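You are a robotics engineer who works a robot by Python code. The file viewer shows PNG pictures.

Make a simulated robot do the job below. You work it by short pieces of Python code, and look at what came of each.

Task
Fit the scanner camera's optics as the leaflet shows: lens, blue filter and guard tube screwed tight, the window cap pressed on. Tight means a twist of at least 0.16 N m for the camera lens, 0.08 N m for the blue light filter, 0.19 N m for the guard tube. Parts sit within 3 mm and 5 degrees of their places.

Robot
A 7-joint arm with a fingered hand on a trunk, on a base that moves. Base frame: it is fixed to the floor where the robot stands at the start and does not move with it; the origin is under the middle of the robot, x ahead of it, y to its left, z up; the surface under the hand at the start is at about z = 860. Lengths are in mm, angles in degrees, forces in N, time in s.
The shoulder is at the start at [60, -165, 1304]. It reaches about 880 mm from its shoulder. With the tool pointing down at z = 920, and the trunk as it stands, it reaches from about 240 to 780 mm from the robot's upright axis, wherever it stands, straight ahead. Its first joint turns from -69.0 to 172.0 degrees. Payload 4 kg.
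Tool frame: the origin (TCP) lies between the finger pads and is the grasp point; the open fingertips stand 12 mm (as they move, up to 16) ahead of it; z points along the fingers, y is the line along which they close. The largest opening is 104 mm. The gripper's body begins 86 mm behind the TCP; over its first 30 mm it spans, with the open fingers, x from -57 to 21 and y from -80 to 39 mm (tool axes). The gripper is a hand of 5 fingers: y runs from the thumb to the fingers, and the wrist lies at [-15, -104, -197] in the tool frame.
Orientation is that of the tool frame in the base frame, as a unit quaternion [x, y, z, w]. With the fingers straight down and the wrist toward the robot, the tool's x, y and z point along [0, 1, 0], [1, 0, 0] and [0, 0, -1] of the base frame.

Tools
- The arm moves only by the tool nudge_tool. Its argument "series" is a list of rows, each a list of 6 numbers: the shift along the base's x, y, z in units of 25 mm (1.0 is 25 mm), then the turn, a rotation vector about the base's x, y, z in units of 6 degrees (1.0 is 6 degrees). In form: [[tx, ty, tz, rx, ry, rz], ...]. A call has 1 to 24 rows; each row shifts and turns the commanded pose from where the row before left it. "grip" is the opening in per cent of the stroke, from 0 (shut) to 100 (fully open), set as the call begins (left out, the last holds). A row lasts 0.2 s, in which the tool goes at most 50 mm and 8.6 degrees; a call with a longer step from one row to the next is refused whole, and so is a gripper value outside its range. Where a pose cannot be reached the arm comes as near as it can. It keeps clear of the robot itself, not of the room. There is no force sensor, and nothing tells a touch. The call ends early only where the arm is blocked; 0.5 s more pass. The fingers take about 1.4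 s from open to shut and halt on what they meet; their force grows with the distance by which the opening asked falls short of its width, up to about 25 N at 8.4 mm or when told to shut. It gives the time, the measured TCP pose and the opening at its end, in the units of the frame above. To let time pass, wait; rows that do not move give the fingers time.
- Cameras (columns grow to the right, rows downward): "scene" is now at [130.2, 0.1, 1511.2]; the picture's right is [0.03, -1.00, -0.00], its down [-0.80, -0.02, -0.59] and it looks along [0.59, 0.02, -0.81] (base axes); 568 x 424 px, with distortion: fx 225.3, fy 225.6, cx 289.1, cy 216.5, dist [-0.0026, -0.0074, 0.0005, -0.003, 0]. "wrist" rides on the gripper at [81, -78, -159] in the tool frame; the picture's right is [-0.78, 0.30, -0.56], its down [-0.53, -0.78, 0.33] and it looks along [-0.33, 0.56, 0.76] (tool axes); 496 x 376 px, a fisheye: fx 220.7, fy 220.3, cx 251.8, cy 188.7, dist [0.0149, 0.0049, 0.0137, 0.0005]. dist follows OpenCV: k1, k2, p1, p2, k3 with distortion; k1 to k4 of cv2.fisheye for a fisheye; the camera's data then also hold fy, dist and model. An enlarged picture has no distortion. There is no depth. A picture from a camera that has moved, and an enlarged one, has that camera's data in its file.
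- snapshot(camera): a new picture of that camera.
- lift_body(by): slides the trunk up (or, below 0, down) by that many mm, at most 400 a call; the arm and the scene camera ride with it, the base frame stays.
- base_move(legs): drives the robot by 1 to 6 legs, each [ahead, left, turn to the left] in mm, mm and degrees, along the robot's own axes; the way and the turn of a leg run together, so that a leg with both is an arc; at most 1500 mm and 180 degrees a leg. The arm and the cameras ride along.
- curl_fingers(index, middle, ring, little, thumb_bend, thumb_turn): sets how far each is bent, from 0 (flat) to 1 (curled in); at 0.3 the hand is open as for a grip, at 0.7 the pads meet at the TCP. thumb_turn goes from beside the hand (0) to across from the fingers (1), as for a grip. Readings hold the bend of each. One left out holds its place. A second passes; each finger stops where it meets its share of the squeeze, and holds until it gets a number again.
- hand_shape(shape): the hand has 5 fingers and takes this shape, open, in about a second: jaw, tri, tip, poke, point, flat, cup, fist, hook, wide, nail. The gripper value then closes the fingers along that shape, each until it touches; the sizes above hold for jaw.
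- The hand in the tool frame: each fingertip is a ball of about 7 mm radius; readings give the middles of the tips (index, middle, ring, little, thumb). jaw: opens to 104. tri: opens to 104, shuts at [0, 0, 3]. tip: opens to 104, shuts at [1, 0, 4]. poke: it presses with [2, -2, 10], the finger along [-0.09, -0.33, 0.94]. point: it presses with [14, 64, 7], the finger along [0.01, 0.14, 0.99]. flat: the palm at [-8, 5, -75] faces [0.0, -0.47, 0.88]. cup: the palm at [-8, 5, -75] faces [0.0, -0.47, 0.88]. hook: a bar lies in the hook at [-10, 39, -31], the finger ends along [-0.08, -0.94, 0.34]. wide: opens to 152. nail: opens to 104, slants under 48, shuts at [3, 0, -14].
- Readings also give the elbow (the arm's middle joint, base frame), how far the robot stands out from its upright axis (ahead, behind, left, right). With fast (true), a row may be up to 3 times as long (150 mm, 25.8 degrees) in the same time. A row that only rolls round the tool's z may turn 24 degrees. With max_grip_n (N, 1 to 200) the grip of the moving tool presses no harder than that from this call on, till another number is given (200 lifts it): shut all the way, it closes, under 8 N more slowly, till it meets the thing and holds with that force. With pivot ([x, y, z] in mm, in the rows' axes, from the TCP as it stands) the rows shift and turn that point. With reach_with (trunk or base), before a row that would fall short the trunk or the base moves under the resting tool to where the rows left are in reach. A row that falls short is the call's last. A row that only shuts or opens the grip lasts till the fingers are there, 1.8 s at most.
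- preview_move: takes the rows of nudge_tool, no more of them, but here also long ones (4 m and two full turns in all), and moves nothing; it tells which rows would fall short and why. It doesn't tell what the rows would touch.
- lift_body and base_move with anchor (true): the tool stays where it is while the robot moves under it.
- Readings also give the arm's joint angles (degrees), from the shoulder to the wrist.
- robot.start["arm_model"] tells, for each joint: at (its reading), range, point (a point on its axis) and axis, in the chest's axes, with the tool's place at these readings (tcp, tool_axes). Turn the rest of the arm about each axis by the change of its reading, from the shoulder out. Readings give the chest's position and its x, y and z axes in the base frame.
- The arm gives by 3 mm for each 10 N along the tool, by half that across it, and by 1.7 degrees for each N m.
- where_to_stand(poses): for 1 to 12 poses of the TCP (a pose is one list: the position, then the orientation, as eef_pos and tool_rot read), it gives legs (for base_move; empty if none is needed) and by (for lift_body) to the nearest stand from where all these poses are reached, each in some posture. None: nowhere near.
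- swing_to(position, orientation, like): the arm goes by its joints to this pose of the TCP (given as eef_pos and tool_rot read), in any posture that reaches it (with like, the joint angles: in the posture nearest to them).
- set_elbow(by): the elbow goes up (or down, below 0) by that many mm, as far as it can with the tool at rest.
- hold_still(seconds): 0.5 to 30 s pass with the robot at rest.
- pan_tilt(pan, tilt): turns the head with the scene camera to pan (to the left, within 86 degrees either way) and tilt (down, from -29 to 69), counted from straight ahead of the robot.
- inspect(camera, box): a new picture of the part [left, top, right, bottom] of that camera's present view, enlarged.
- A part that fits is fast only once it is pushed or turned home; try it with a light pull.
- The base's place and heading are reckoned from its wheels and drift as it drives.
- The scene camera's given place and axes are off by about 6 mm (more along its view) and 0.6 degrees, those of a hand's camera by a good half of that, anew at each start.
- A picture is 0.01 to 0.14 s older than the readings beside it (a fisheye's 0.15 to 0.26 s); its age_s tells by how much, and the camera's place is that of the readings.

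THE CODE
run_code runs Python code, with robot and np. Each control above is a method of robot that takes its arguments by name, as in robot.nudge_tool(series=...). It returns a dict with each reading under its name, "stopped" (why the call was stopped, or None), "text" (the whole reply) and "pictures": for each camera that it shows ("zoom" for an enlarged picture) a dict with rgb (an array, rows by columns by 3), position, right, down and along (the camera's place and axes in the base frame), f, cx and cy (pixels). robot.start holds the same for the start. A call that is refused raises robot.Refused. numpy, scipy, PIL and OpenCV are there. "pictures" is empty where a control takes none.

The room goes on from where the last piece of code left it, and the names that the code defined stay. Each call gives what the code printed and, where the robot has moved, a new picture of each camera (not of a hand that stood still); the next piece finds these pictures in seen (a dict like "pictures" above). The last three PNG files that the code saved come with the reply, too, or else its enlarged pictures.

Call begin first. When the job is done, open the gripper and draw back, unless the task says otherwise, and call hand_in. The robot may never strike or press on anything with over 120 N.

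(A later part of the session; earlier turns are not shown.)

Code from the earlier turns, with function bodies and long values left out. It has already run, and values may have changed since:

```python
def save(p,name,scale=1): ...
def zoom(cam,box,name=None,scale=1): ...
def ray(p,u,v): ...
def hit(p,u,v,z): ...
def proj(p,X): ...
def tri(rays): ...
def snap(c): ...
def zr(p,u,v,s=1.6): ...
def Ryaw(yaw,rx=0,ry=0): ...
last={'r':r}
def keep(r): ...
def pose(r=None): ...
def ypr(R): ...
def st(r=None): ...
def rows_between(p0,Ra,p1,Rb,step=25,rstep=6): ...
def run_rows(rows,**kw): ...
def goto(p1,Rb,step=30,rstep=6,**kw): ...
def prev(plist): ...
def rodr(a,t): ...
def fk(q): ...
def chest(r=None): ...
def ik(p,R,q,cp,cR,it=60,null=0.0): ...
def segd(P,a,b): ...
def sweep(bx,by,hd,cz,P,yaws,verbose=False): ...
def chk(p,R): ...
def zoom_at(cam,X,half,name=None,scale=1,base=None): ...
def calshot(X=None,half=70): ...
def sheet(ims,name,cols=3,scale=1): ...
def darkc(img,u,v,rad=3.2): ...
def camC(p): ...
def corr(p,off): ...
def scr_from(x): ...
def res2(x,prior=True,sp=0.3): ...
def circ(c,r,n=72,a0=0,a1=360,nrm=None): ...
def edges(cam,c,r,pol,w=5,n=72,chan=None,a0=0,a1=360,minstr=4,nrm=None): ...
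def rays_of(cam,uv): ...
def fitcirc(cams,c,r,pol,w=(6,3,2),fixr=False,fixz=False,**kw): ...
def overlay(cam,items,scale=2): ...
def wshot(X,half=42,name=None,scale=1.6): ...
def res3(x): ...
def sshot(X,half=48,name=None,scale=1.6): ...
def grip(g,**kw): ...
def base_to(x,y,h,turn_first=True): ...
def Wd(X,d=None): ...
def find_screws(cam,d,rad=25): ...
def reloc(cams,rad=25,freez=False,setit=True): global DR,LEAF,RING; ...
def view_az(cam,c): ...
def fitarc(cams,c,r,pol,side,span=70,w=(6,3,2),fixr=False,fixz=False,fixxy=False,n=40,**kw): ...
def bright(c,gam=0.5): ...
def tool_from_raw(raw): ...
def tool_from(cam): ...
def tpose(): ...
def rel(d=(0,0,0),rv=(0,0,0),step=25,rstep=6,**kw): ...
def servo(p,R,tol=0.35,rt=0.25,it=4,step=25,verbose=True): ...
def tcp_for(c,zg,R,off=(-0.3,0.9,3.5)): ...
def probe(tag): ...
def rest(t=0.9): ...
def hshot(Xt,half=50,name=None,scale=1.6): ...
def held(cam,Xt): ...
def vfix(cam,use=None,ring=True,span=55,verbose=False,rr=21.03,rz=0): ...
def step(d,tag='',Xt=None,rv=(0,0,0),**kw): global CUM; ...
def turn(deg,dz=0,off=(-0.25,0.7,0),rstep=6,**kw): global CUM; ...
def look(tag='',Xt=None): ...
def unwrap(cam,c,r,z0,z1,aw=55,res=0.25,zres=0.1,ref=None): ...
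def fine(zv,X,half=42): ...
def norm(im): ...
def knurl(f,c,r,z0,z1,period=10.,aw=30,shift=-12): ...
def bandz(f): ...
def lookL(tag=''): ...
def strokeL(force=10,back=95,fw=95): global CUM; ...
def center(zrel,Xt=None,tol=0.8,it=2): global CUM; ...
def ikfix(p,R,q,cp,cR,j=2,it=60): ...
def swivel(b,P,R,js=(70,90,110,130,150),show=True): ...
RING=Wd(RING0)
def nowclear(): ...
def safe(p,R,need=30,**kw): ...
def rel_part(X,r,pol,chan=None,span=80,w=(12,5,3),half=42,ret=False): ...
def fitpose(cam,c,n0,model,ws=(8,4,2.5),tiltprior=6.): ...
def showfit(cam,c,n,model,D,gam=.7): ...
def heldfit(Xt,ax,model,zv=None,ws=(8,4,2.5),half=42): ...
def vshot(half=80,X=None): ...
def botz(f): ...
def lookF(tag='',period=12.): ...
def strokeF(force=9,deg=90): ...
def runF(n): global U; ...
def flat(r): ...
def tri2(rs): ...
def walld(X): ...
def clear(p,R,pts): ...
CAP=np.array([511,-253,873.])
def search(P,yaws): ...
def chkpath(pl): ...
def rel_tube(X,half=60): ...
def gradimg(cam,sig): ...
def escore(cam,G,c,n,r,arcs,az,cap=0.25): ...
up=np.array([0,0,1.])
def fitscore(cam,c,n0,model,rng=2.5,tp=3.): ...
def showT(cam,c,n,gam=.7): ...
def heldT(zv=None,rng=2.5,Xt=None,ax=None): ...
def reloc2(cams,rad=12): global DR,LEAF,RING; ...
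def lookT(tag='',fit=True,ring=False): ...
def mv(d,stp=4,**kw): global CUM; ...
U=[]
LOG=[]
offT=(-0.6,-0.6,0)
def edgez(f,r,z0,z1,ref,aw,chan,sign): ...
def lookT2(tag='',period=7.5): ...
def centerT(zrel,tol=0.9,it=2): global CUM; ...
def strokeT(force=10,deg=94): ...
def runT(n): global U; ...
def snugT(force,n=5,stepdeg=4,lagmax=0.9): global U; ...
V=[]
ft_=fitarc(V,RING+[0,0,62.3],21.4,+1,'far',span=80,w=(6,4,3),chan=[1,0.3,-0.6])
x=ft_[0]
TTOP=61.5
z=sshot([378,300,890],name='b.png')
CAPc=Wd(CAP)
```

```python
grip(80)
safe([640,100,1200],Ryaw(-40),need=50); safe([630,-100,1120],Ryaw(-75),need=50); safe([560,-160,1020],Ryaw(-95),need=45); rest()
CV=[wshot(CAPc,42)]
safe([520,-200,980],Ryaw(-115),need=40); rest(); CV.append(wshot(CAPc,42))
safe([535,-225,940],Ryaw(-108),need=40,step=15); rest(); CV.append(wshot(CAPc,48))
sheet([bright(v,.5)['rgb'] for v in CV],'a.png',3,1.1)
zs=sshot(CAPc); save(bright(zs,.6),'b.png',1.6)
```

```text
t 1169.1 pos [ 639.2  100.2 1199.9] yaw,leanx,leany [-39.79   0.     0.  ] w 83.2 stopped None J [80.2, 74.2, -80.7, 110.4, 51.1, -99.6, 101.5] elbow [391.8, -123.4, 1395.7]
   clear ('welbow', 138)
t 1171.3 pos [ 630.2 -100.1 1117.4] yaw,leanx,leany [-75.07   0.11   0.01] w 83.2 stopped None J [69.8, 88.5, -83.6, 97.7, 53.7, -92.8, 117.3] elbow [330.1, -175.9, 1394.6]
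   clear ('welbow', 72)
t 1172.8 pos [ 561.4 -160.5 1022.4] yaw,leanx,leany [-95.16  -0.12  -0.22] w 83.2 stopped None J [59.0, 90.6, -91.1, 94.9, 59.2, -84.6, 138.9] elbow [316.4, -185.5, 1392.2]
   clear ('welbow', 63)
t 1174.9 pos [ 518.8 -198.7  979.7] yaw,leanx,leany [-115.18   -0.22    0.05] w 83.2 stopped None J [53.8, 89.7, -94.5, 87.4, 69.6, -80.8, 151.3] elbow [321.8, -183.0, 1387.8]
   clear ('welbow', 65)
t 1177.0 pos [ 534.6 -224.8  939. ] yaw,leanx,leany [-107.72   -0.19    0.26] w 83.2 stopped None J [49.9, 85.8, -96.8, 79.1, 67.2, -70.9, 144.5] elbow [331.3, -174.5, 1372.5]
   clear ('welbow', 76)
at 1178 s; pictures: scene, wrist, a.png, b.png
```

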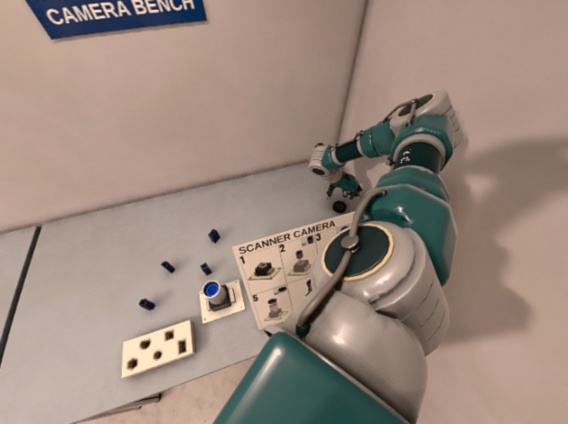

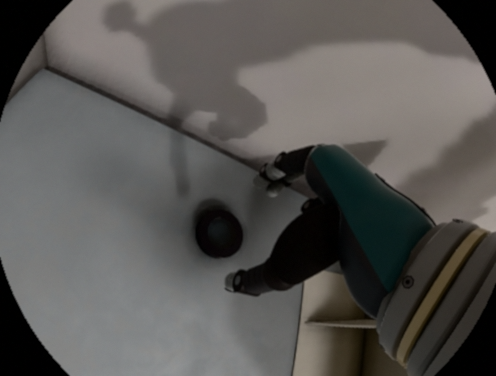

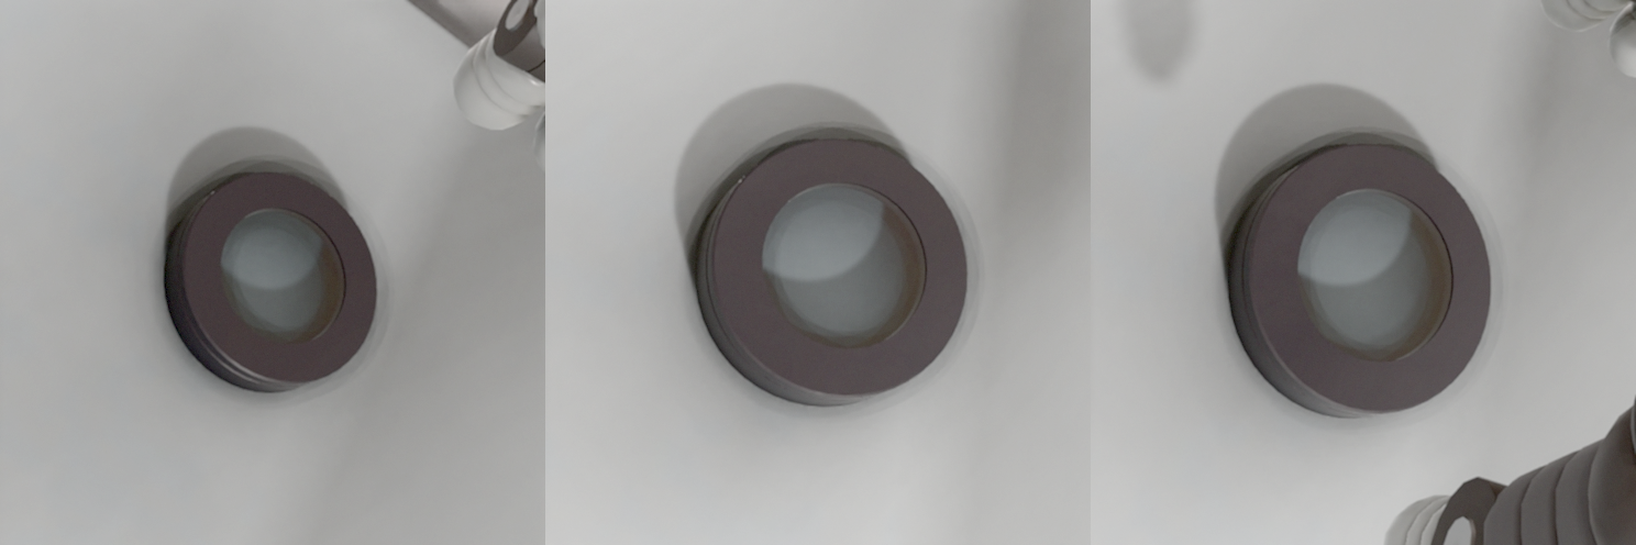

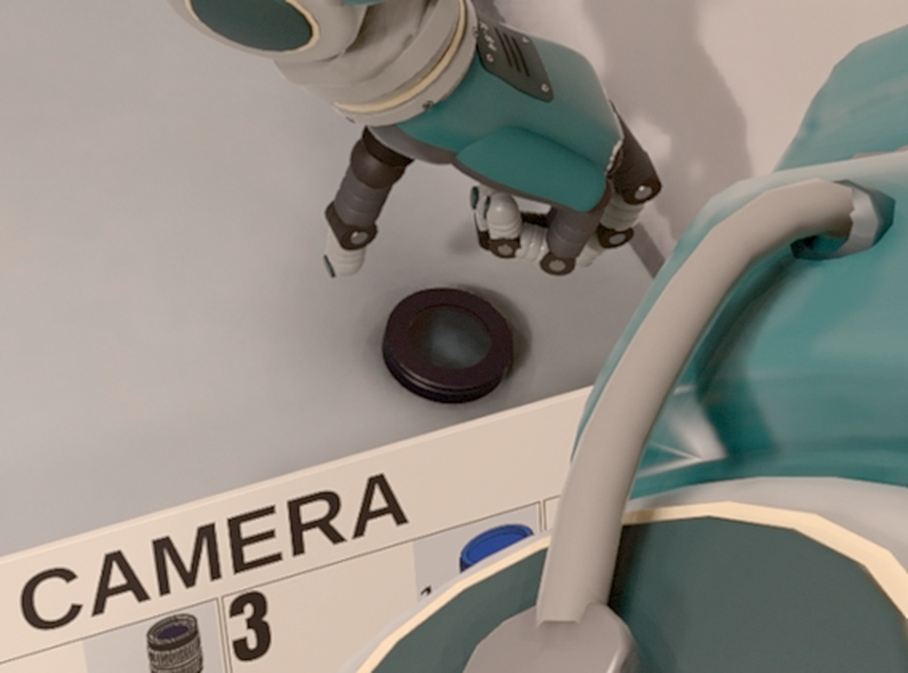

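```python
c0,e=tri([zr(CV[0],283,276,1.1),zr(CV[1],845-545,265,1.1),zr(CV[2],1375-1091,276,1.1)]); print(c0,e)
CB=[bright(v,.6) for v in CV]
fo=fitarc(CB,c0,27.5,+1,'far',span=70,w=(14,6,3)); print('outer',fo)
fw=fitcirc(CB,fo[0][:3],17.5,-1,w=(8,4,3)); print('window',fw)
fb=fitarc(CB,fo[0][:3]-[0,0,11],fo[0][3],+1,'near',span=40,w=(8,4,3),fixxy=True,fixr=True); print('bottom',fb)
x=fo[0]
sheet([overlay(v,[circ(x[:3],x[3]),circ(fw[0][:3],fw[0][3]),circ(fb[0][:3],fb[0][3],36)])[200:800,200:800] for v in CB],'a.png',3,0.9)
save(overlay(bright(zs,.6),[circ(x[:3],x[3]),circ(fb[0][:3],fb[0][3],36)])[250:600,400:750],'b.png',2)
```

```text
[ 532.14 -232.67  873.53] [0.3433633568083552, 1.1893167321302154, 1.3389208551004395]
outer (array([ 529.71, -235.59,  867.53,   28.96]), 0.09, 108)
window (array([ 529.85, -235.51,  868.41,   18.21]), 0.13603768026368712, 109)
bottom (array([ 529.71, -235.59,  857.15,   28.96]), 0.14, 92)
at 1178 s; pictures: a.png, b.png
```

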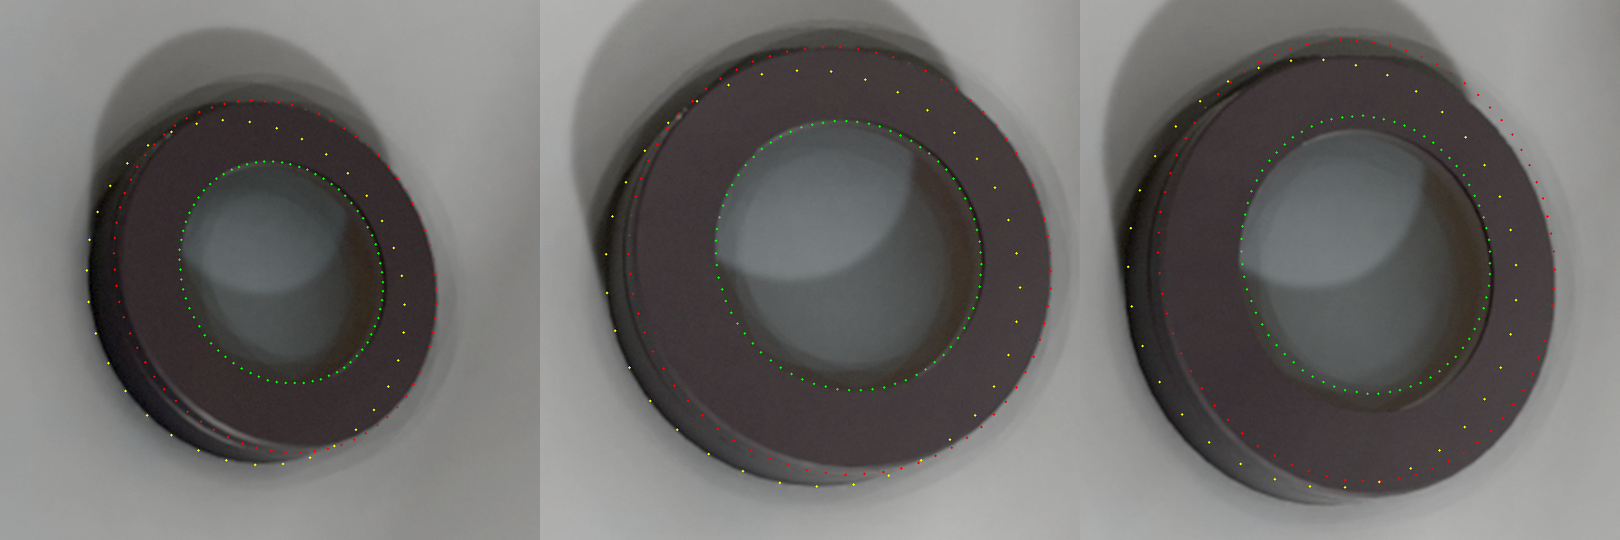

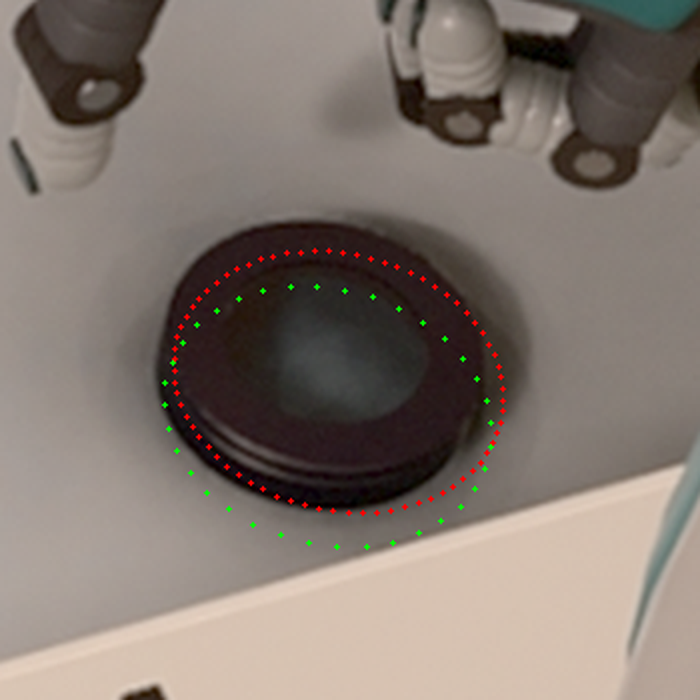

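```python
for v in CB: print(fitarc([v],[532,-233,872.8],28.4,+1,'far',span=70,w=(14,6,3),fixz=True))
RC_=28.4; CAPc=np.array([532.,-232.8,872.8])
def rel_cap(X,w=(12,5,3),half=52):
    v=bright(wshot(X,half),.6); f=fitarc([v],X,RC_,+1,'far',span=75,w=w,fixr=True,fixz=True,n=60); p,R=tool_from(v); t=R.T@(f[0][:3]-p)
    f2=fitarc([v],f[0][:3],RC_,+1,'far',span=75,w=(3,),fixz=True,n=60)
    print('   cap in tool',t,'fit',f[0][:3],f[1:],'r',f2[0][3].round(2),'tool',p,ypr(R)); return t,R,v,f[0][:3]
Rg=Ryaw(-108); want=np.array([-0.5,0.3,0.0])
safe(CAPc+[0,0,30],Rg,need=40,step=12); rest(); t,R,v,c=rel_cap(CAPc)
rel(R@(t-want-[0,0,12]),step=8); rest(); t,R,v,c=rel_cap(CAPc)
save(overlay(v,[circ(c,RC_)]),'a.png')
```

```text
(array([ 531.59, -233.23,  872.8 ,   28.26]), 0.02, 40)
(array([ 534.39, -233.96,  872.8 ,   30.88]), 0.15, 40)
(array([ 534.1 , -231.93,  872.8 ,   30.17]), 0.19, 40)
t 1179.2 pos [ 533.8 -235.   903.3] yaw,leanx,leany [-107.83    0.26    0.19] w 83.2 stopped None J [50.5, 81.0, -103.9, 72.6, 69.2, -64.3, 145.5] elbow [346.3, -160.9, 1354.3]
   clear ('whand', 71)
   cap in tool [-0.9  -1.7  29.98] fit [ 532.78 -233.84  872.8 ] (0.07, 57) r 28.46 tool [ 533.   -235.78  902.78] [-107.74    0.21    0.1 ]
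   cap in tool [-1.92  3.   13.68] fit [ 531.21 -233.59  872.8 ] (0.05, 58) r 28.14 tool [ 533.9  -231.34  886.5 ] [-107.7     0.2     0.11]
at 1182 s; pictures: scene, wrist, a.png
```

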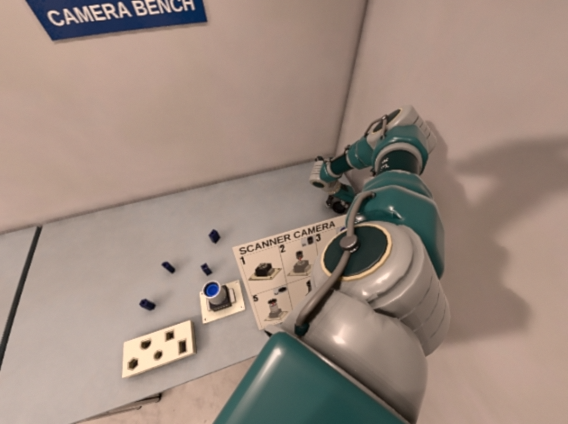

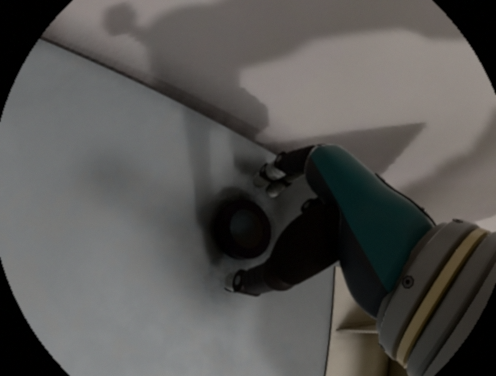

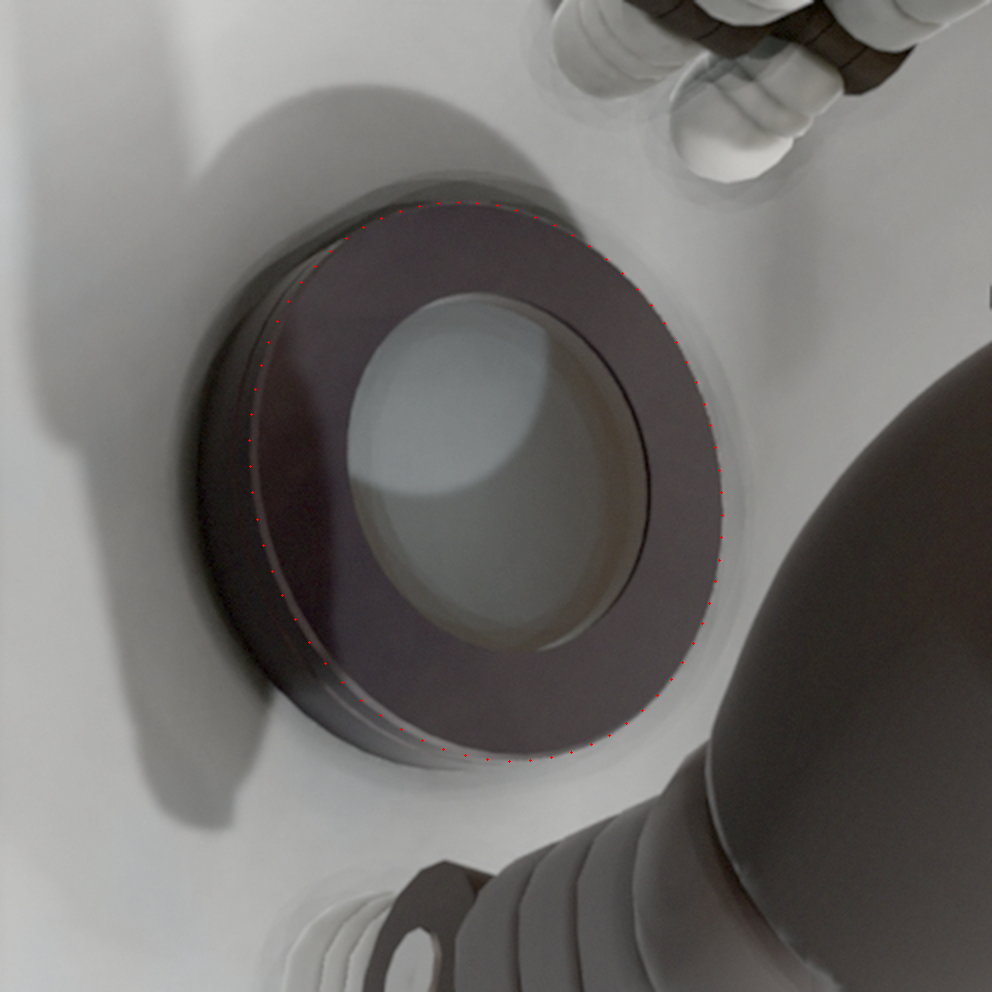

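```python
RC_=28.3
def rel_cap(X,w=(10,5,3),half=52):
    v=bright(wshot(X,half),.6); f=fitarc([v],X,RC_,+1,'far',span=75,w=(w[0],),fixr=True,fixz=True,n=60); f=fitarc([v],f[0][:3],RC_,+1,'far',span=75,w=w[1:],fixr=True,n=60); p,R=tool_from(v); t=R.T@(f[0][:3]-p)
    print('   cap in tool',t,'fit',f[0][:3],f[1:],'tool',p,'read',last['r']['eef_pos'],np.array(last['r']['fingertips'])[[0,1,4],2]); return t,R,v,f[0][:3]
grip(72); rest(); t,R,v,c=rel_cap(CAPc)
rel(R@((t-want)*[.7,.7,1]-[0,0,4.5]),step=4); rest(); t,R,v,c=rel_cap(CAPc)
for k in range(5):
    tz=t[2]; rel(R@np.r_[np.clip((t-want)[:2]*0.5,-1,1),0]+[0,0,-1.5]); rest(); t,R,v,c=rel_cap(CAPc)
    if t[2]<-1.3 or (tz-t[2]<0.6 and t[2]<1.5): break
save(overlay(v,[circ(c,RC_)]),'a.png'); print(nowclear())
```

```text
cap in tool [-2.73  3.71 14.75] fit [ 530.22 -234.02  871.73] (0.05, 60) tool [ 533.9  -231.34  886.5 ] read [533.6, -230.4, 883.8] [4.2 4.1 3.3]
   cap in tool [-1.48  1.53  5.  ] fit [ 529.57 -235.03  870.23] (0.06, 56) tool [ 531.43 -234.03  875.24] read [532.2, -233.7, 875.3] [4.2 4.1 3.3]
   cap in tool [-0.15  1.06  4.17] fit [ 529.36 -233.97  870.29] (0.05, 53) tool [ 529.82 -233.01  874.47] read [530.4, -232.2, 874.2] [4.2 4.1 3.3]
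   cap in tool [-0.81  0.44  2.55] fit [ 530.36 -234.52  870.57] (0.04, 52) tool [ 531.26 -234.35  873.13] read [530.6, -235.2, 872.7] [4.2 4.1 3.3]
   cap in tool [ 2.72 -2.57 -2.43] fit [ 533.1  -232.58  874.18] (0.17, 54) tool [ 529.73 -234.19  871.75] read [528.4, -235.9, 871.7] [4.2 3.8 3.3]
('whand', 69)
at 1190 s; pictures: scene, wrist, a.png
```

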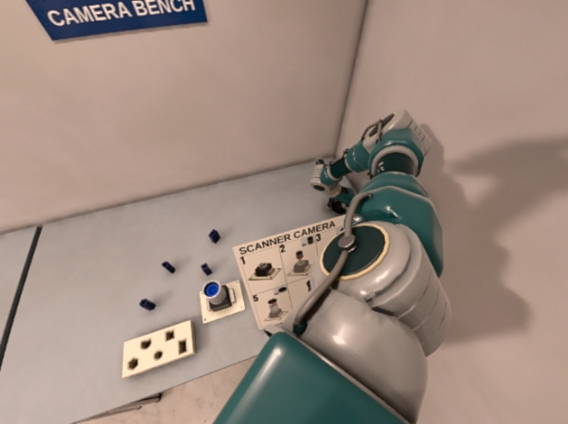

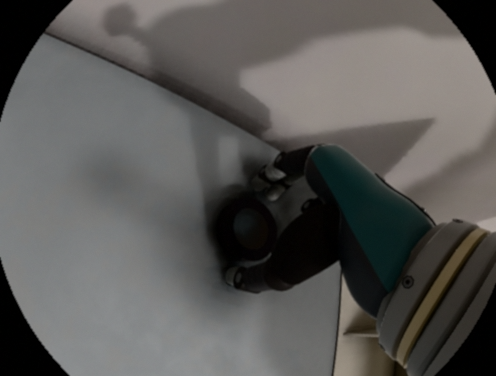

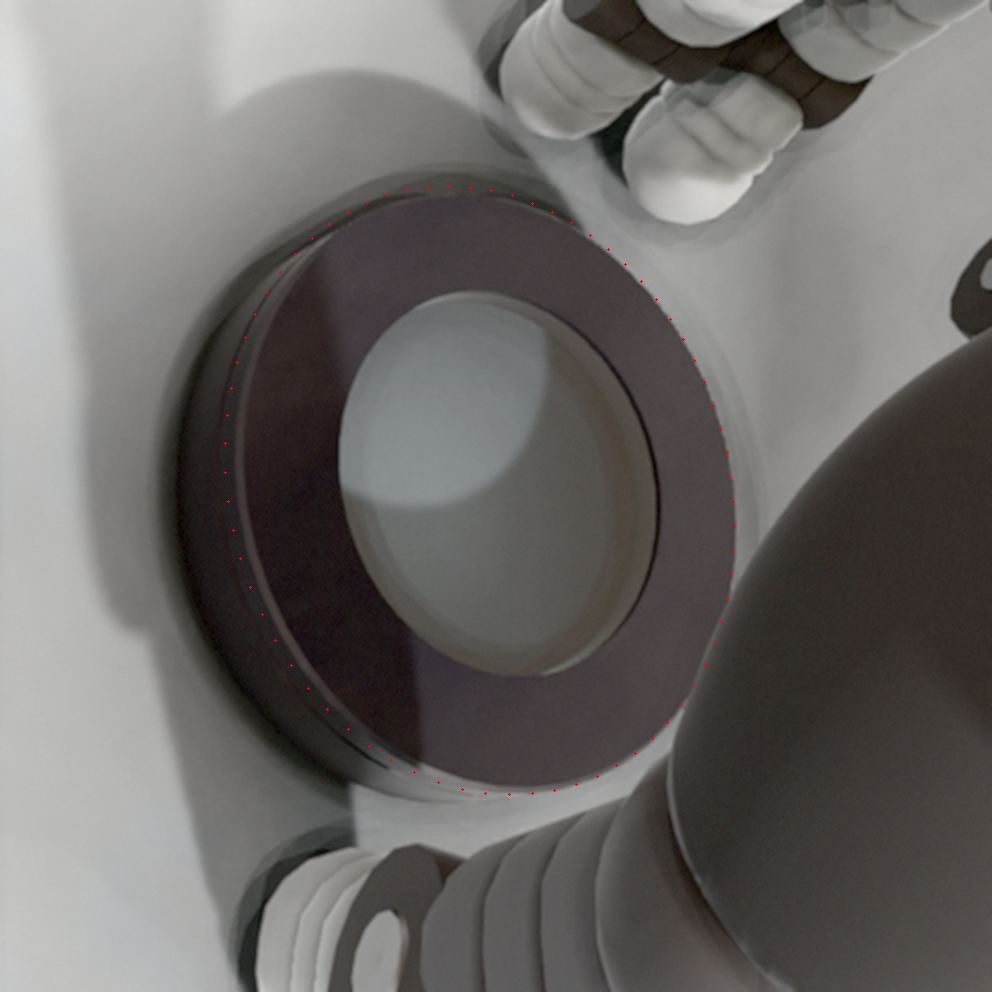

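```python
def capfit(v,X,rw,n0=up,tp=0.3,rng=2.4):
    M=[(rw,0.3,[(-180,180)],2.),(RC_,0,[(125,215)],1.)]
    return fitscore(v,X,n0,M,rng=rng,tp=tp)
for rw in (17.5,17.7,17.9,18.1,18.3):
    c,n,sc=capfit(v,np.array([530.,-234.3,871]),rw); print(rw,c,round(sc,3))
```

```text
17.5 [ 534.1  -231.71  875.96] 2.607
17.7 [ 533.11 -232.2   874.55] 2.721
17.9 [ 532.43 -232.4   873.74] 2.779
18.1 [ 531.38 -232.91  872.19] 2.813
18.3 [ 530.4  -233.4   870.71] 2.755
at 1190 s; pictures: none, as the robot has not moved
```

```python
RW=18.1; CAPc=np.array([531.2,-233.3,871.8])
def rel_cap(X,half=52,**kw):
    v=bright(wshot(X,half),.6); c,n,sc=capfit(v,X,RW,**kw); p,R=tool_from(v); t=R.T@(c-p)
    print('   cap in tool',t,'tilt',np.degrees(R.T@n)[:2],'fit',c,round(sc,2),'tool',p,'read',last['r']['eef_pos']); return t,R,v,c,n
t,R,v,c,n=rel_cap(CAPc)
for k in range(2):
    rel(R@np.r_[np.clip((t-want)[:2]*0.5,-1,1),0]+[0,0,-1.2]); rest(); t,R,v,c,n=rel_cap(CAPc)
save(overlay(v,[circ(c,RC_),circ(c+[0,0,.3],RW)]),'a.png')
```

```text
cap in tool [ 1.24 -1.77 -0.54] tilt [ 0.07 -0.  ] fit [ 531.45 -232.89  872.28] 2.83 tool [ 529.73 -234.19  871.75] read [528.4, -235.9, 871.7]
   cap in tool [ 0.17 -1.33 -1.01] tilt [0.05 0.27] fit [ 532.28 -234.02  871.56] 2.72 tool [ 531.71 -235.24  870.55] read [531.9, -235.8, 870.9]
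   cap in tool [-0.21 -1.75 -1.03] tilt [-0.06  0.63] fit [ 531.37 -233.68  873.32] 2.74 tool [ 531.03 -235.42  872.31] read [531.7, -234.7, 871.6]
at 1193 s; pictures: scene, wrist, a.png
```

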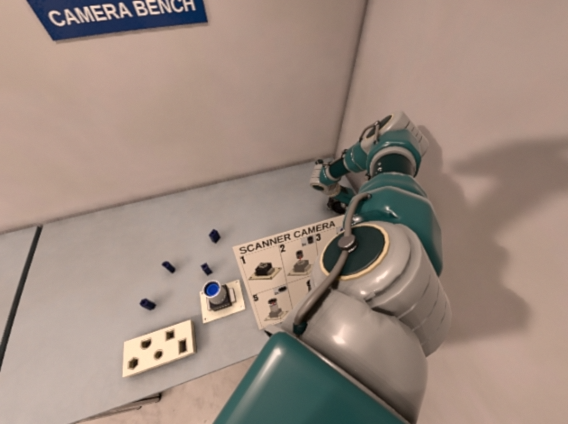

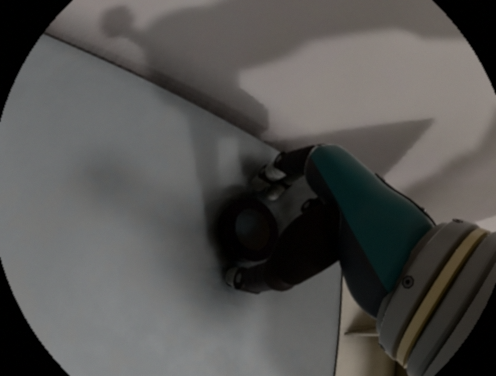

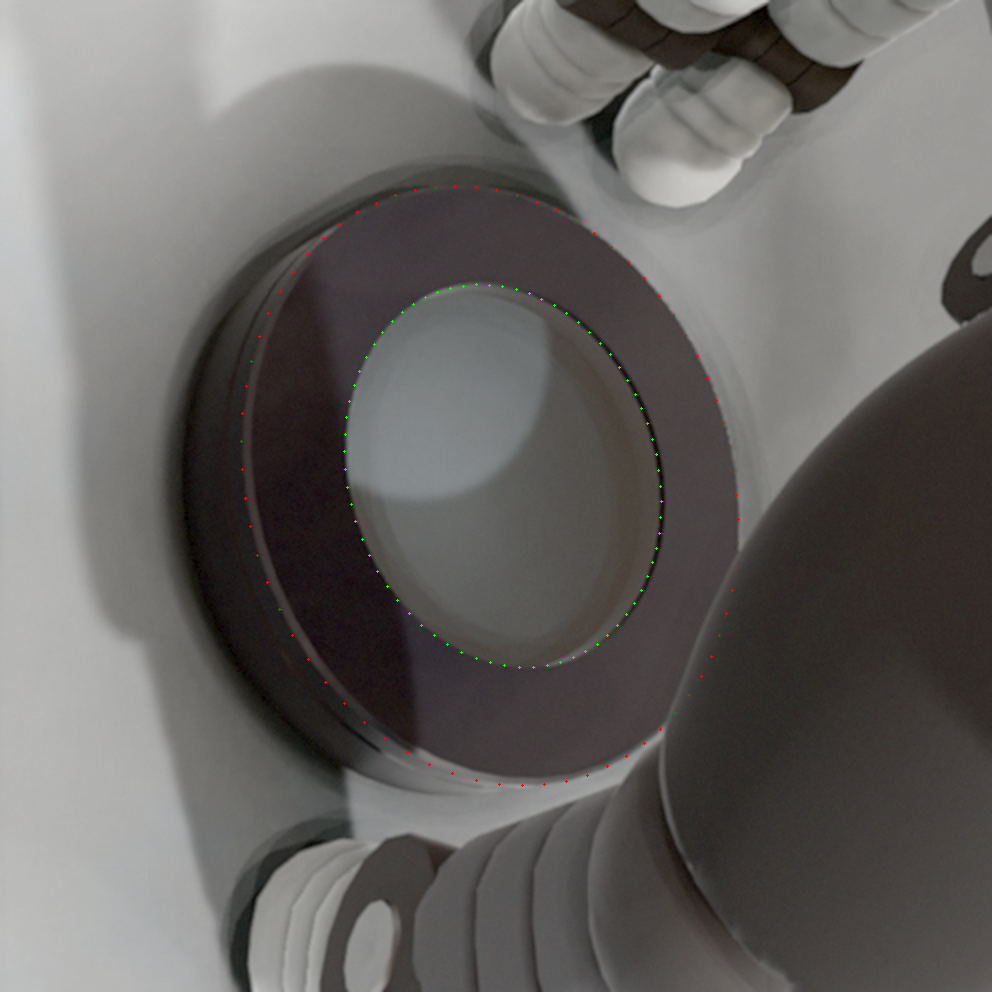

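```python
rel([0,0,2.2]); rest(); t,R,v,c,n=rel_cap(CAPc); Cref=(v,c)
grip(62); r=grip(0,max_grip_n=4); print(r['gripper_width'],r['fingertips']); r=grip(0,max_grip_n=9); rest(); print(r['gripper_width'],r['fingertips'])
t,R,v0,c_0,n_0=rel_cap(c,tp=2)
rel([0,0,12],step=4); rel([0,0,25],step=10); rest(); p,R=tpose(); t1,R,v1,c_1,n_1=rel_cap(p+R@t,tp=2)
sheet([overlay(a,[circ(b,RC_,nrm=m),circ(b+.3*m,RW,nrm=m)]) for a,b,m in ((v0,c_0,n_0),(v1,c_1,n_1))],'a.png',2,0.8)
```

```text
cap in tool [-0.61 -0.89 -0.5 ] tilt [-0.07  0.29] fit [ 532.28 -233.15  872.68] 2.77 tool [ 532.59 -234.19  872.18] read [531.6, -235.6, 872.3]
50.8 [[9.6, 33.6, 4.3], [-7.6, 35.3, 4.0], [-24.5, -5.6, -60.8], [-37.6, -6.7, -66.3], [0.1, -31.9, 3.5]]
49.9 [[9.2, 32.7, 3.2], [-8.0, 31.9, 3.9], [-24.9, -4.5, -64.8], [-37.1, -6.0, -70.2], [0.1, -31.9, 3.5]]
   cap in tool [ 0.17  1.83 -1.34] tilt [-0.63 -0.15] fit [ 532.34 -237.2   872.38] 2.83 tool [ 532.74 -235.41  871.04] read [533.0, -234.4, 871.8]
   cap in tool [ 0.32  1.73 -1.28] tilt [-1.43 -0.19] fit [ 533.18 -235.23  907.94] 2.87 tool [ 533.4  -233.49  906.67] read [533.0, -233.9, 905.9]
at 1202 s; pictures: scene, wrist, a.png
```

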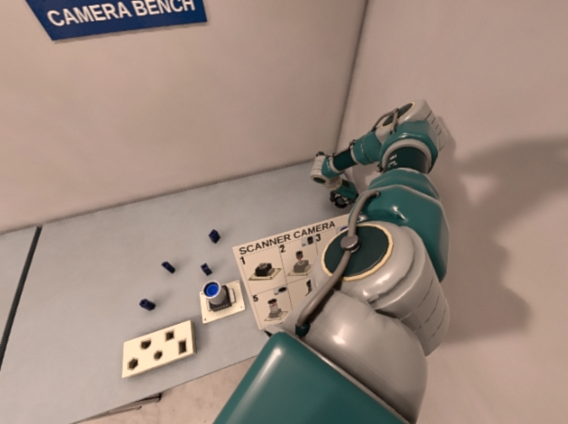

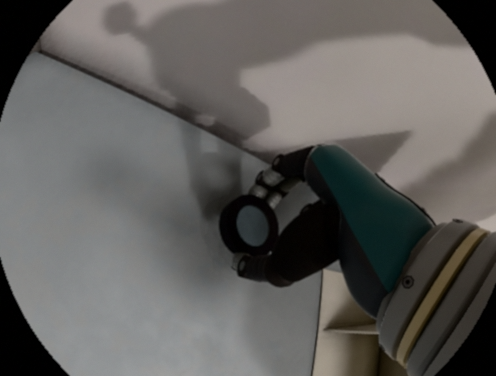

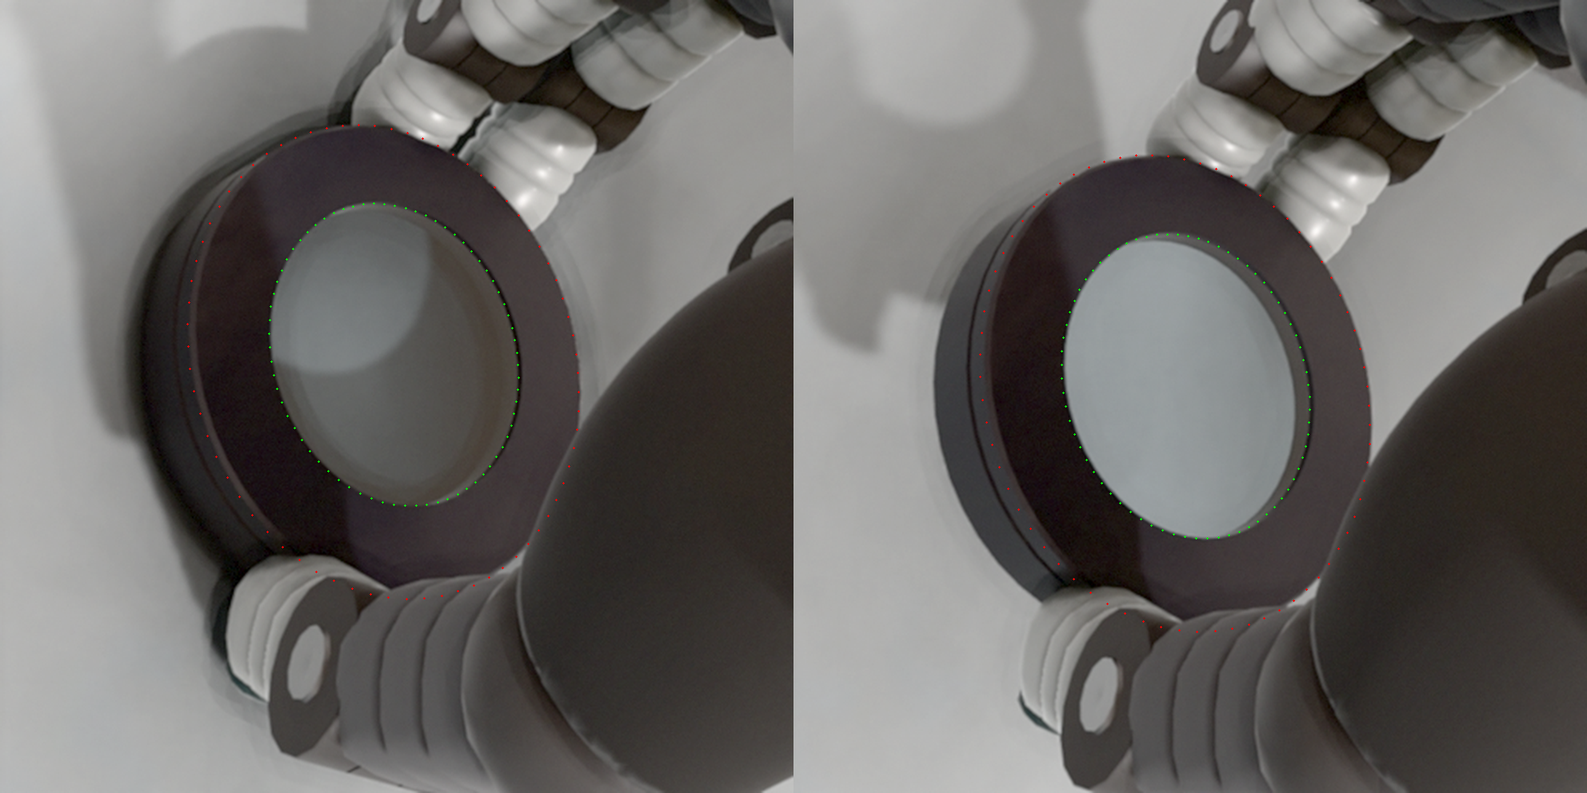

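```python
p,R=tool_from(v1); Ctop_t=R.T@(c_1-p); Cax_t=R.T@n_1
safe([550,-200,990],Ryaw(-102),need=45,step=20); safe([630,-100,1120],Ryaw(-75),need=45); safe([640,110,1210],Ryaw(-40),need=45); safe([615,390,1280],Ryaw(3),need=45)
base_to(-60,640,-7,turn_first=False); keep(robot.lift_body(by=-50)); keep(robot.pan_tilt(pan=-32,tilt=55)); rest(); st()
DR=np.array([0,3,0.5,0.]); z=sshot([376,298,890],name='b.png'); reloc([z],rad=40); print(RING)
safe([480,450,1470],Ryaw(25)); keep(robot.pan_tilt(pan=-12,tilt=10)); rest()
p,R=tpose(); t1,R,v1,c_1,n_1=rel_cap(p+R@Ctop_t,tp=2); z=sshot(p+R@[0,0,5],48)
save(overlay(bright(z,0.6),[circ(c_1,RC_,nrm=n_1),circ(c_1-11*n_1,RC_,nrm=n_1)]),'a.png')
```

```text
t 1203.2 pos [ 550.1 -198.4  990.8] yaw,leanx,leany [-102.29   -0.01   -0.11] w 49.5 stopped None J [56.3, 89.7, -94.8, 87.8, 62.8, -78.6, 141.9] elbow [318.7, -183.4, 1390.3]
   clear ('welbow', 66)
t 1205.2 pos [ 627.  -100.4 1118.2] yaw,leanx,leany [-74.94  -0.02   0.11] w 49.8 stopped None J [66.5, 88.8, -80.4, 98.3, 54.0, -92.7, 117.4] elbow [328.4, -180.1, 1396.9]
   clear ('welbow', 72)
t 1207.2 pos [ 642.   110.1 1212.1] yaw,leanx,leany [-39.84   0.     0.  ] w 49.8 stopped None J [77.6, 72.5, -74.5, 109.8, 51.0, -103.2, 100.0] elbow [398.7, -116.9, 1388.3]
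   clear ('welbow', 147)
t 1209.8 pos [ 615.5  389.4 1280.3] yaw,leanx,leany [2.84 0.24 0.09] w 49.0 stopped None J [86.5, 39.6, -73.0, 99.2, 51.8, -99.2, 77.3] elbow [473.1, 59.6, 1397.3]
   clear ('upper', 197)
[-58.8, 646.6, -8.5] None
t 1217.8 pos [ 520.8  408.6 1230.6] yaw,leanx,leany [-35.08   0.15  -0.05] w 49.1 stopped None J [86.3, 39.6, -72.9, 99.2, 51.7, -99.2, 77.4] elbow [210.1, 233.9, 1347.4]
reloc [1.33 8.03 0.59 0.  ] [('s1', [0.4, -0.4]), ('s2', [-29.4, 32.4]), ('s3', [0.1, -0.4]), ('s4', [0.3, 0.1])]
[377.93 303.13 928.5 ]
t 1221.0 pos [ 478.7  449.5 1468.5] yaw,leanx,leany [24.91 -0.17  0.38] w 49.0 stopped None J [105.0, 36.2, -55.8, 81.9, 87.2, -98.1, 14.3] elbow [207.3, 247.7, 1444.5]
   clear ('upper', 292)
   cap in tool [ 0.22  2.32 -0.72] tilt [0.99 0.84] fit [ 479.71  449.61 1469.08] 2.82 tool [ 477.69  448.43 1468.35] read [478.8, 449.6, 1468.4]
at 1223 s; pictures: scene, wrist, b.png, a.png
```

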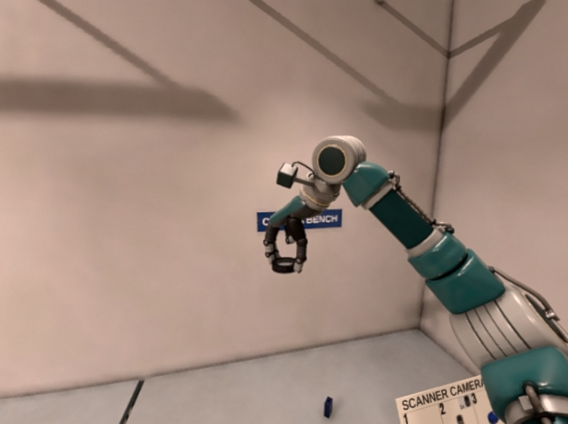

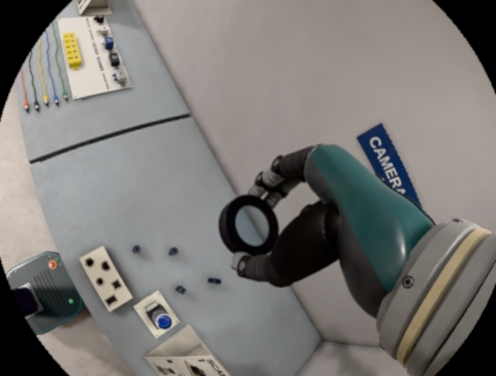

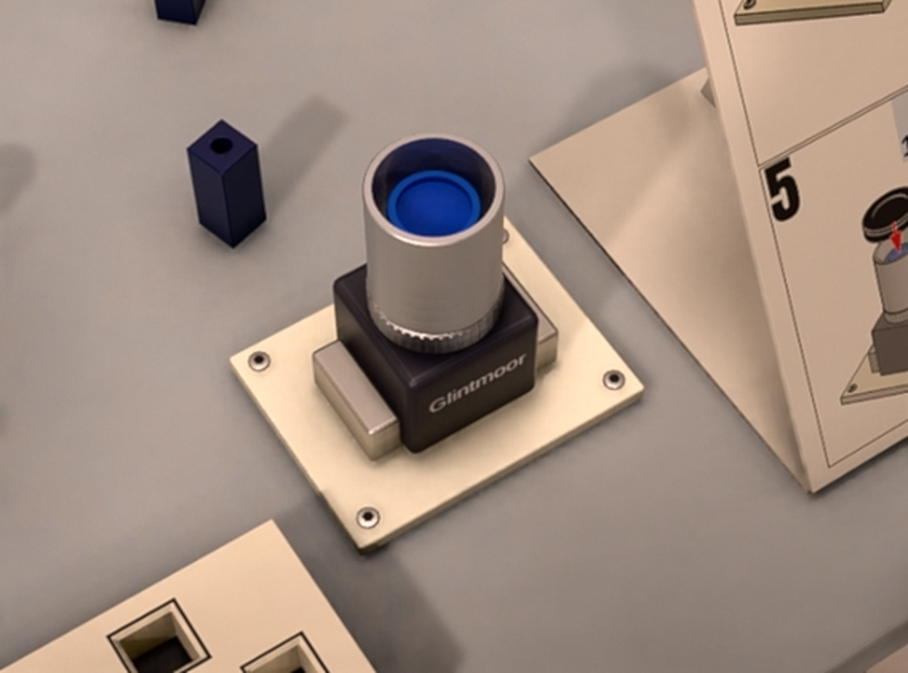

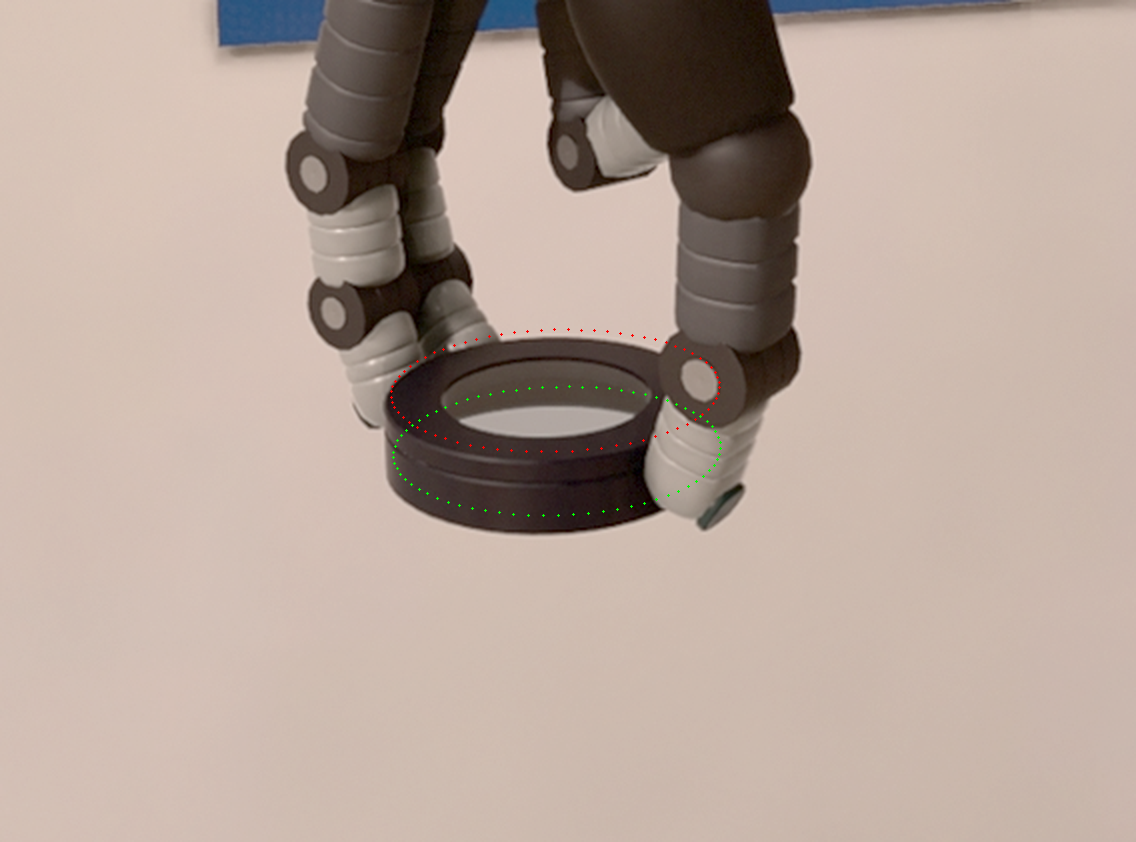

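```python
Ctop_t=np.array([0.25,2.0,-1.0]); Cax_t=np.array([0,0,-1.]); CH=12.0; Cbot_t=Ctop_t+[0,0,CH]; TT=np.array([0,0,TTOP])
safe([470,440,1300],Ryaw(5)); keep(robot.pan_tilt(pan=-32,tilt=55))
safe([420,390,1150],Ryaw(-20)); safe([350,335,1070],Ryaw(-45)); rest(); A=[vshot(80,RING-[0,0,15])]
safe([350,320,1060],Ryaw(-15),need=25); rest(); A.append(vshot(80,RING-[0,0,15]))
Rp=Ryaw(-15); safe(RING+TT+[0,0,16]-Rp@Cbot_t,Rp,need=22,step=12); rest(); A.append(vshot(80,RING-[0,0,15])); reloc2(A)
CUM=np.zeros(3); LOGC=[]
def lookC(tag='',Xw=None):
    rest(); z=vfix(vshot(80,RING-[0,0,20]),ring=False); p,R=tool_from(z); e=p+R@Cbot_t-RING-TT; X=p+R@Ctop_t if Xw is None else Xw
    v=bright(fine(z,X-[0,0,8],52),.6); c,n,sc=capfit(v,X,RW,tp=1.5); LOGC.append((c,n,R.T@(c-p),v))
    print('%-6s'%tag,'hand',e,'diff',e-CUM,'ypr',ypr(R),'| cap top rel',c-RING-TT,'tilt',np.degrees(n[:2]),'in tool',R.T@(c-p),round(sc,2),'nsc',z['nsc'],last['r']['stopped'] or '')
    return z,e,overlay(v,[circ(c,RC_,nrm=n),circ(c+.3*n,RW,nrm=n),circ(RING+TT,24.4,36)])
z,e,im=lookC(); mv([-e[0]*.8,-e[1]*.8,7-e[2]]); z,e,im=lookC(); save(im,'a.png')
zs=sshot(RING+[0,0,50]); save(overlay(bright(zs,.7),[circ(RING+TT,24.4,36),circ(LOGC[-1][0],RC_)]),'b.png')
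```

```text
t 1225.1 pos [ 472.3  444.4 1298.2] yaw,leanx,leany [ 5.35  0.17 -0.15] w 49.0 stopped None J [88.9, 46.9, -63.3, 107.2, 70.5, -88.3, 42.1] elbow [176.0, 204.2, 1361.9]
   clear ('upper', 242)
t 1228.4 pos [ 419.2  389.2 1150.8] yaw,leanx,leany [-20.36  -0.28  -0.2 ] w 48.8 stopped None J [72.0, 58.2, -70.6, 122.9, 48.8, -87.9, 72.3] elbow [110.0, 170.0, 1306.6]
   clear ('fing', 129)
t 1229.8 pos [ 349.7  333.7 1072.4] yaw,leanx,leany [-44.61   0.11   0.04] w 49.0 stopped None J [59.4, 66.5, -74.0, 129.9, 36.1, -93.3, 97.6] elbow [56.6, 153.3, 1287.8]
   clear ('fing', 47)
t 1232.2 pos [ 349.2  320.6 1058.6] yaw,leanx,leany [-15.37   0.04   0.32] w 49.0 stopped None J [56.9, 77.8, -74.8, 128.4, 39.1, -63.6, 68.8] elbow [-0.8, 139.5, 1313.3]
   clear ('fing', 49)
t 1235.0 pos [ 373.7  300.2 1015.6] yaw,leanx,leany [-14.95  -0.25  -0.05] w 49.0 stopped None J [59.0, 74.7, -81.4, 119.8, 36.9, -57.2, 67.7] elbow [13.1, 140.6, 1298.2]
   clear ('fing', 34)
reloc2 [1.1  8.75 1.03 0.  ] 8 0.7
       hand [-0.87 -3.77 16.18] diff [-0.87 -3.77 16.18] ypr [-14.97  -0.17  -0.15] | cap top rel [-0.74 -3.35 28.33] tilt [ 0.79 -0.74] in tool [ 0.65  1.99 -1.16] 2.74 nsc 3 
       hand [0.93 0.02 6.98] diff [ 0.23 -3.   16.16] ypr [-14.99  -0.14  -0.09] | cap top rel [ 1.15  0.3  18.93] tilt [ 1.28 -0.88] in tool [ 0.55  2.12 -0.95] 2.55 nsc 3
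at 1239 s; pictures: scene, wrist, a.png, b.png
```

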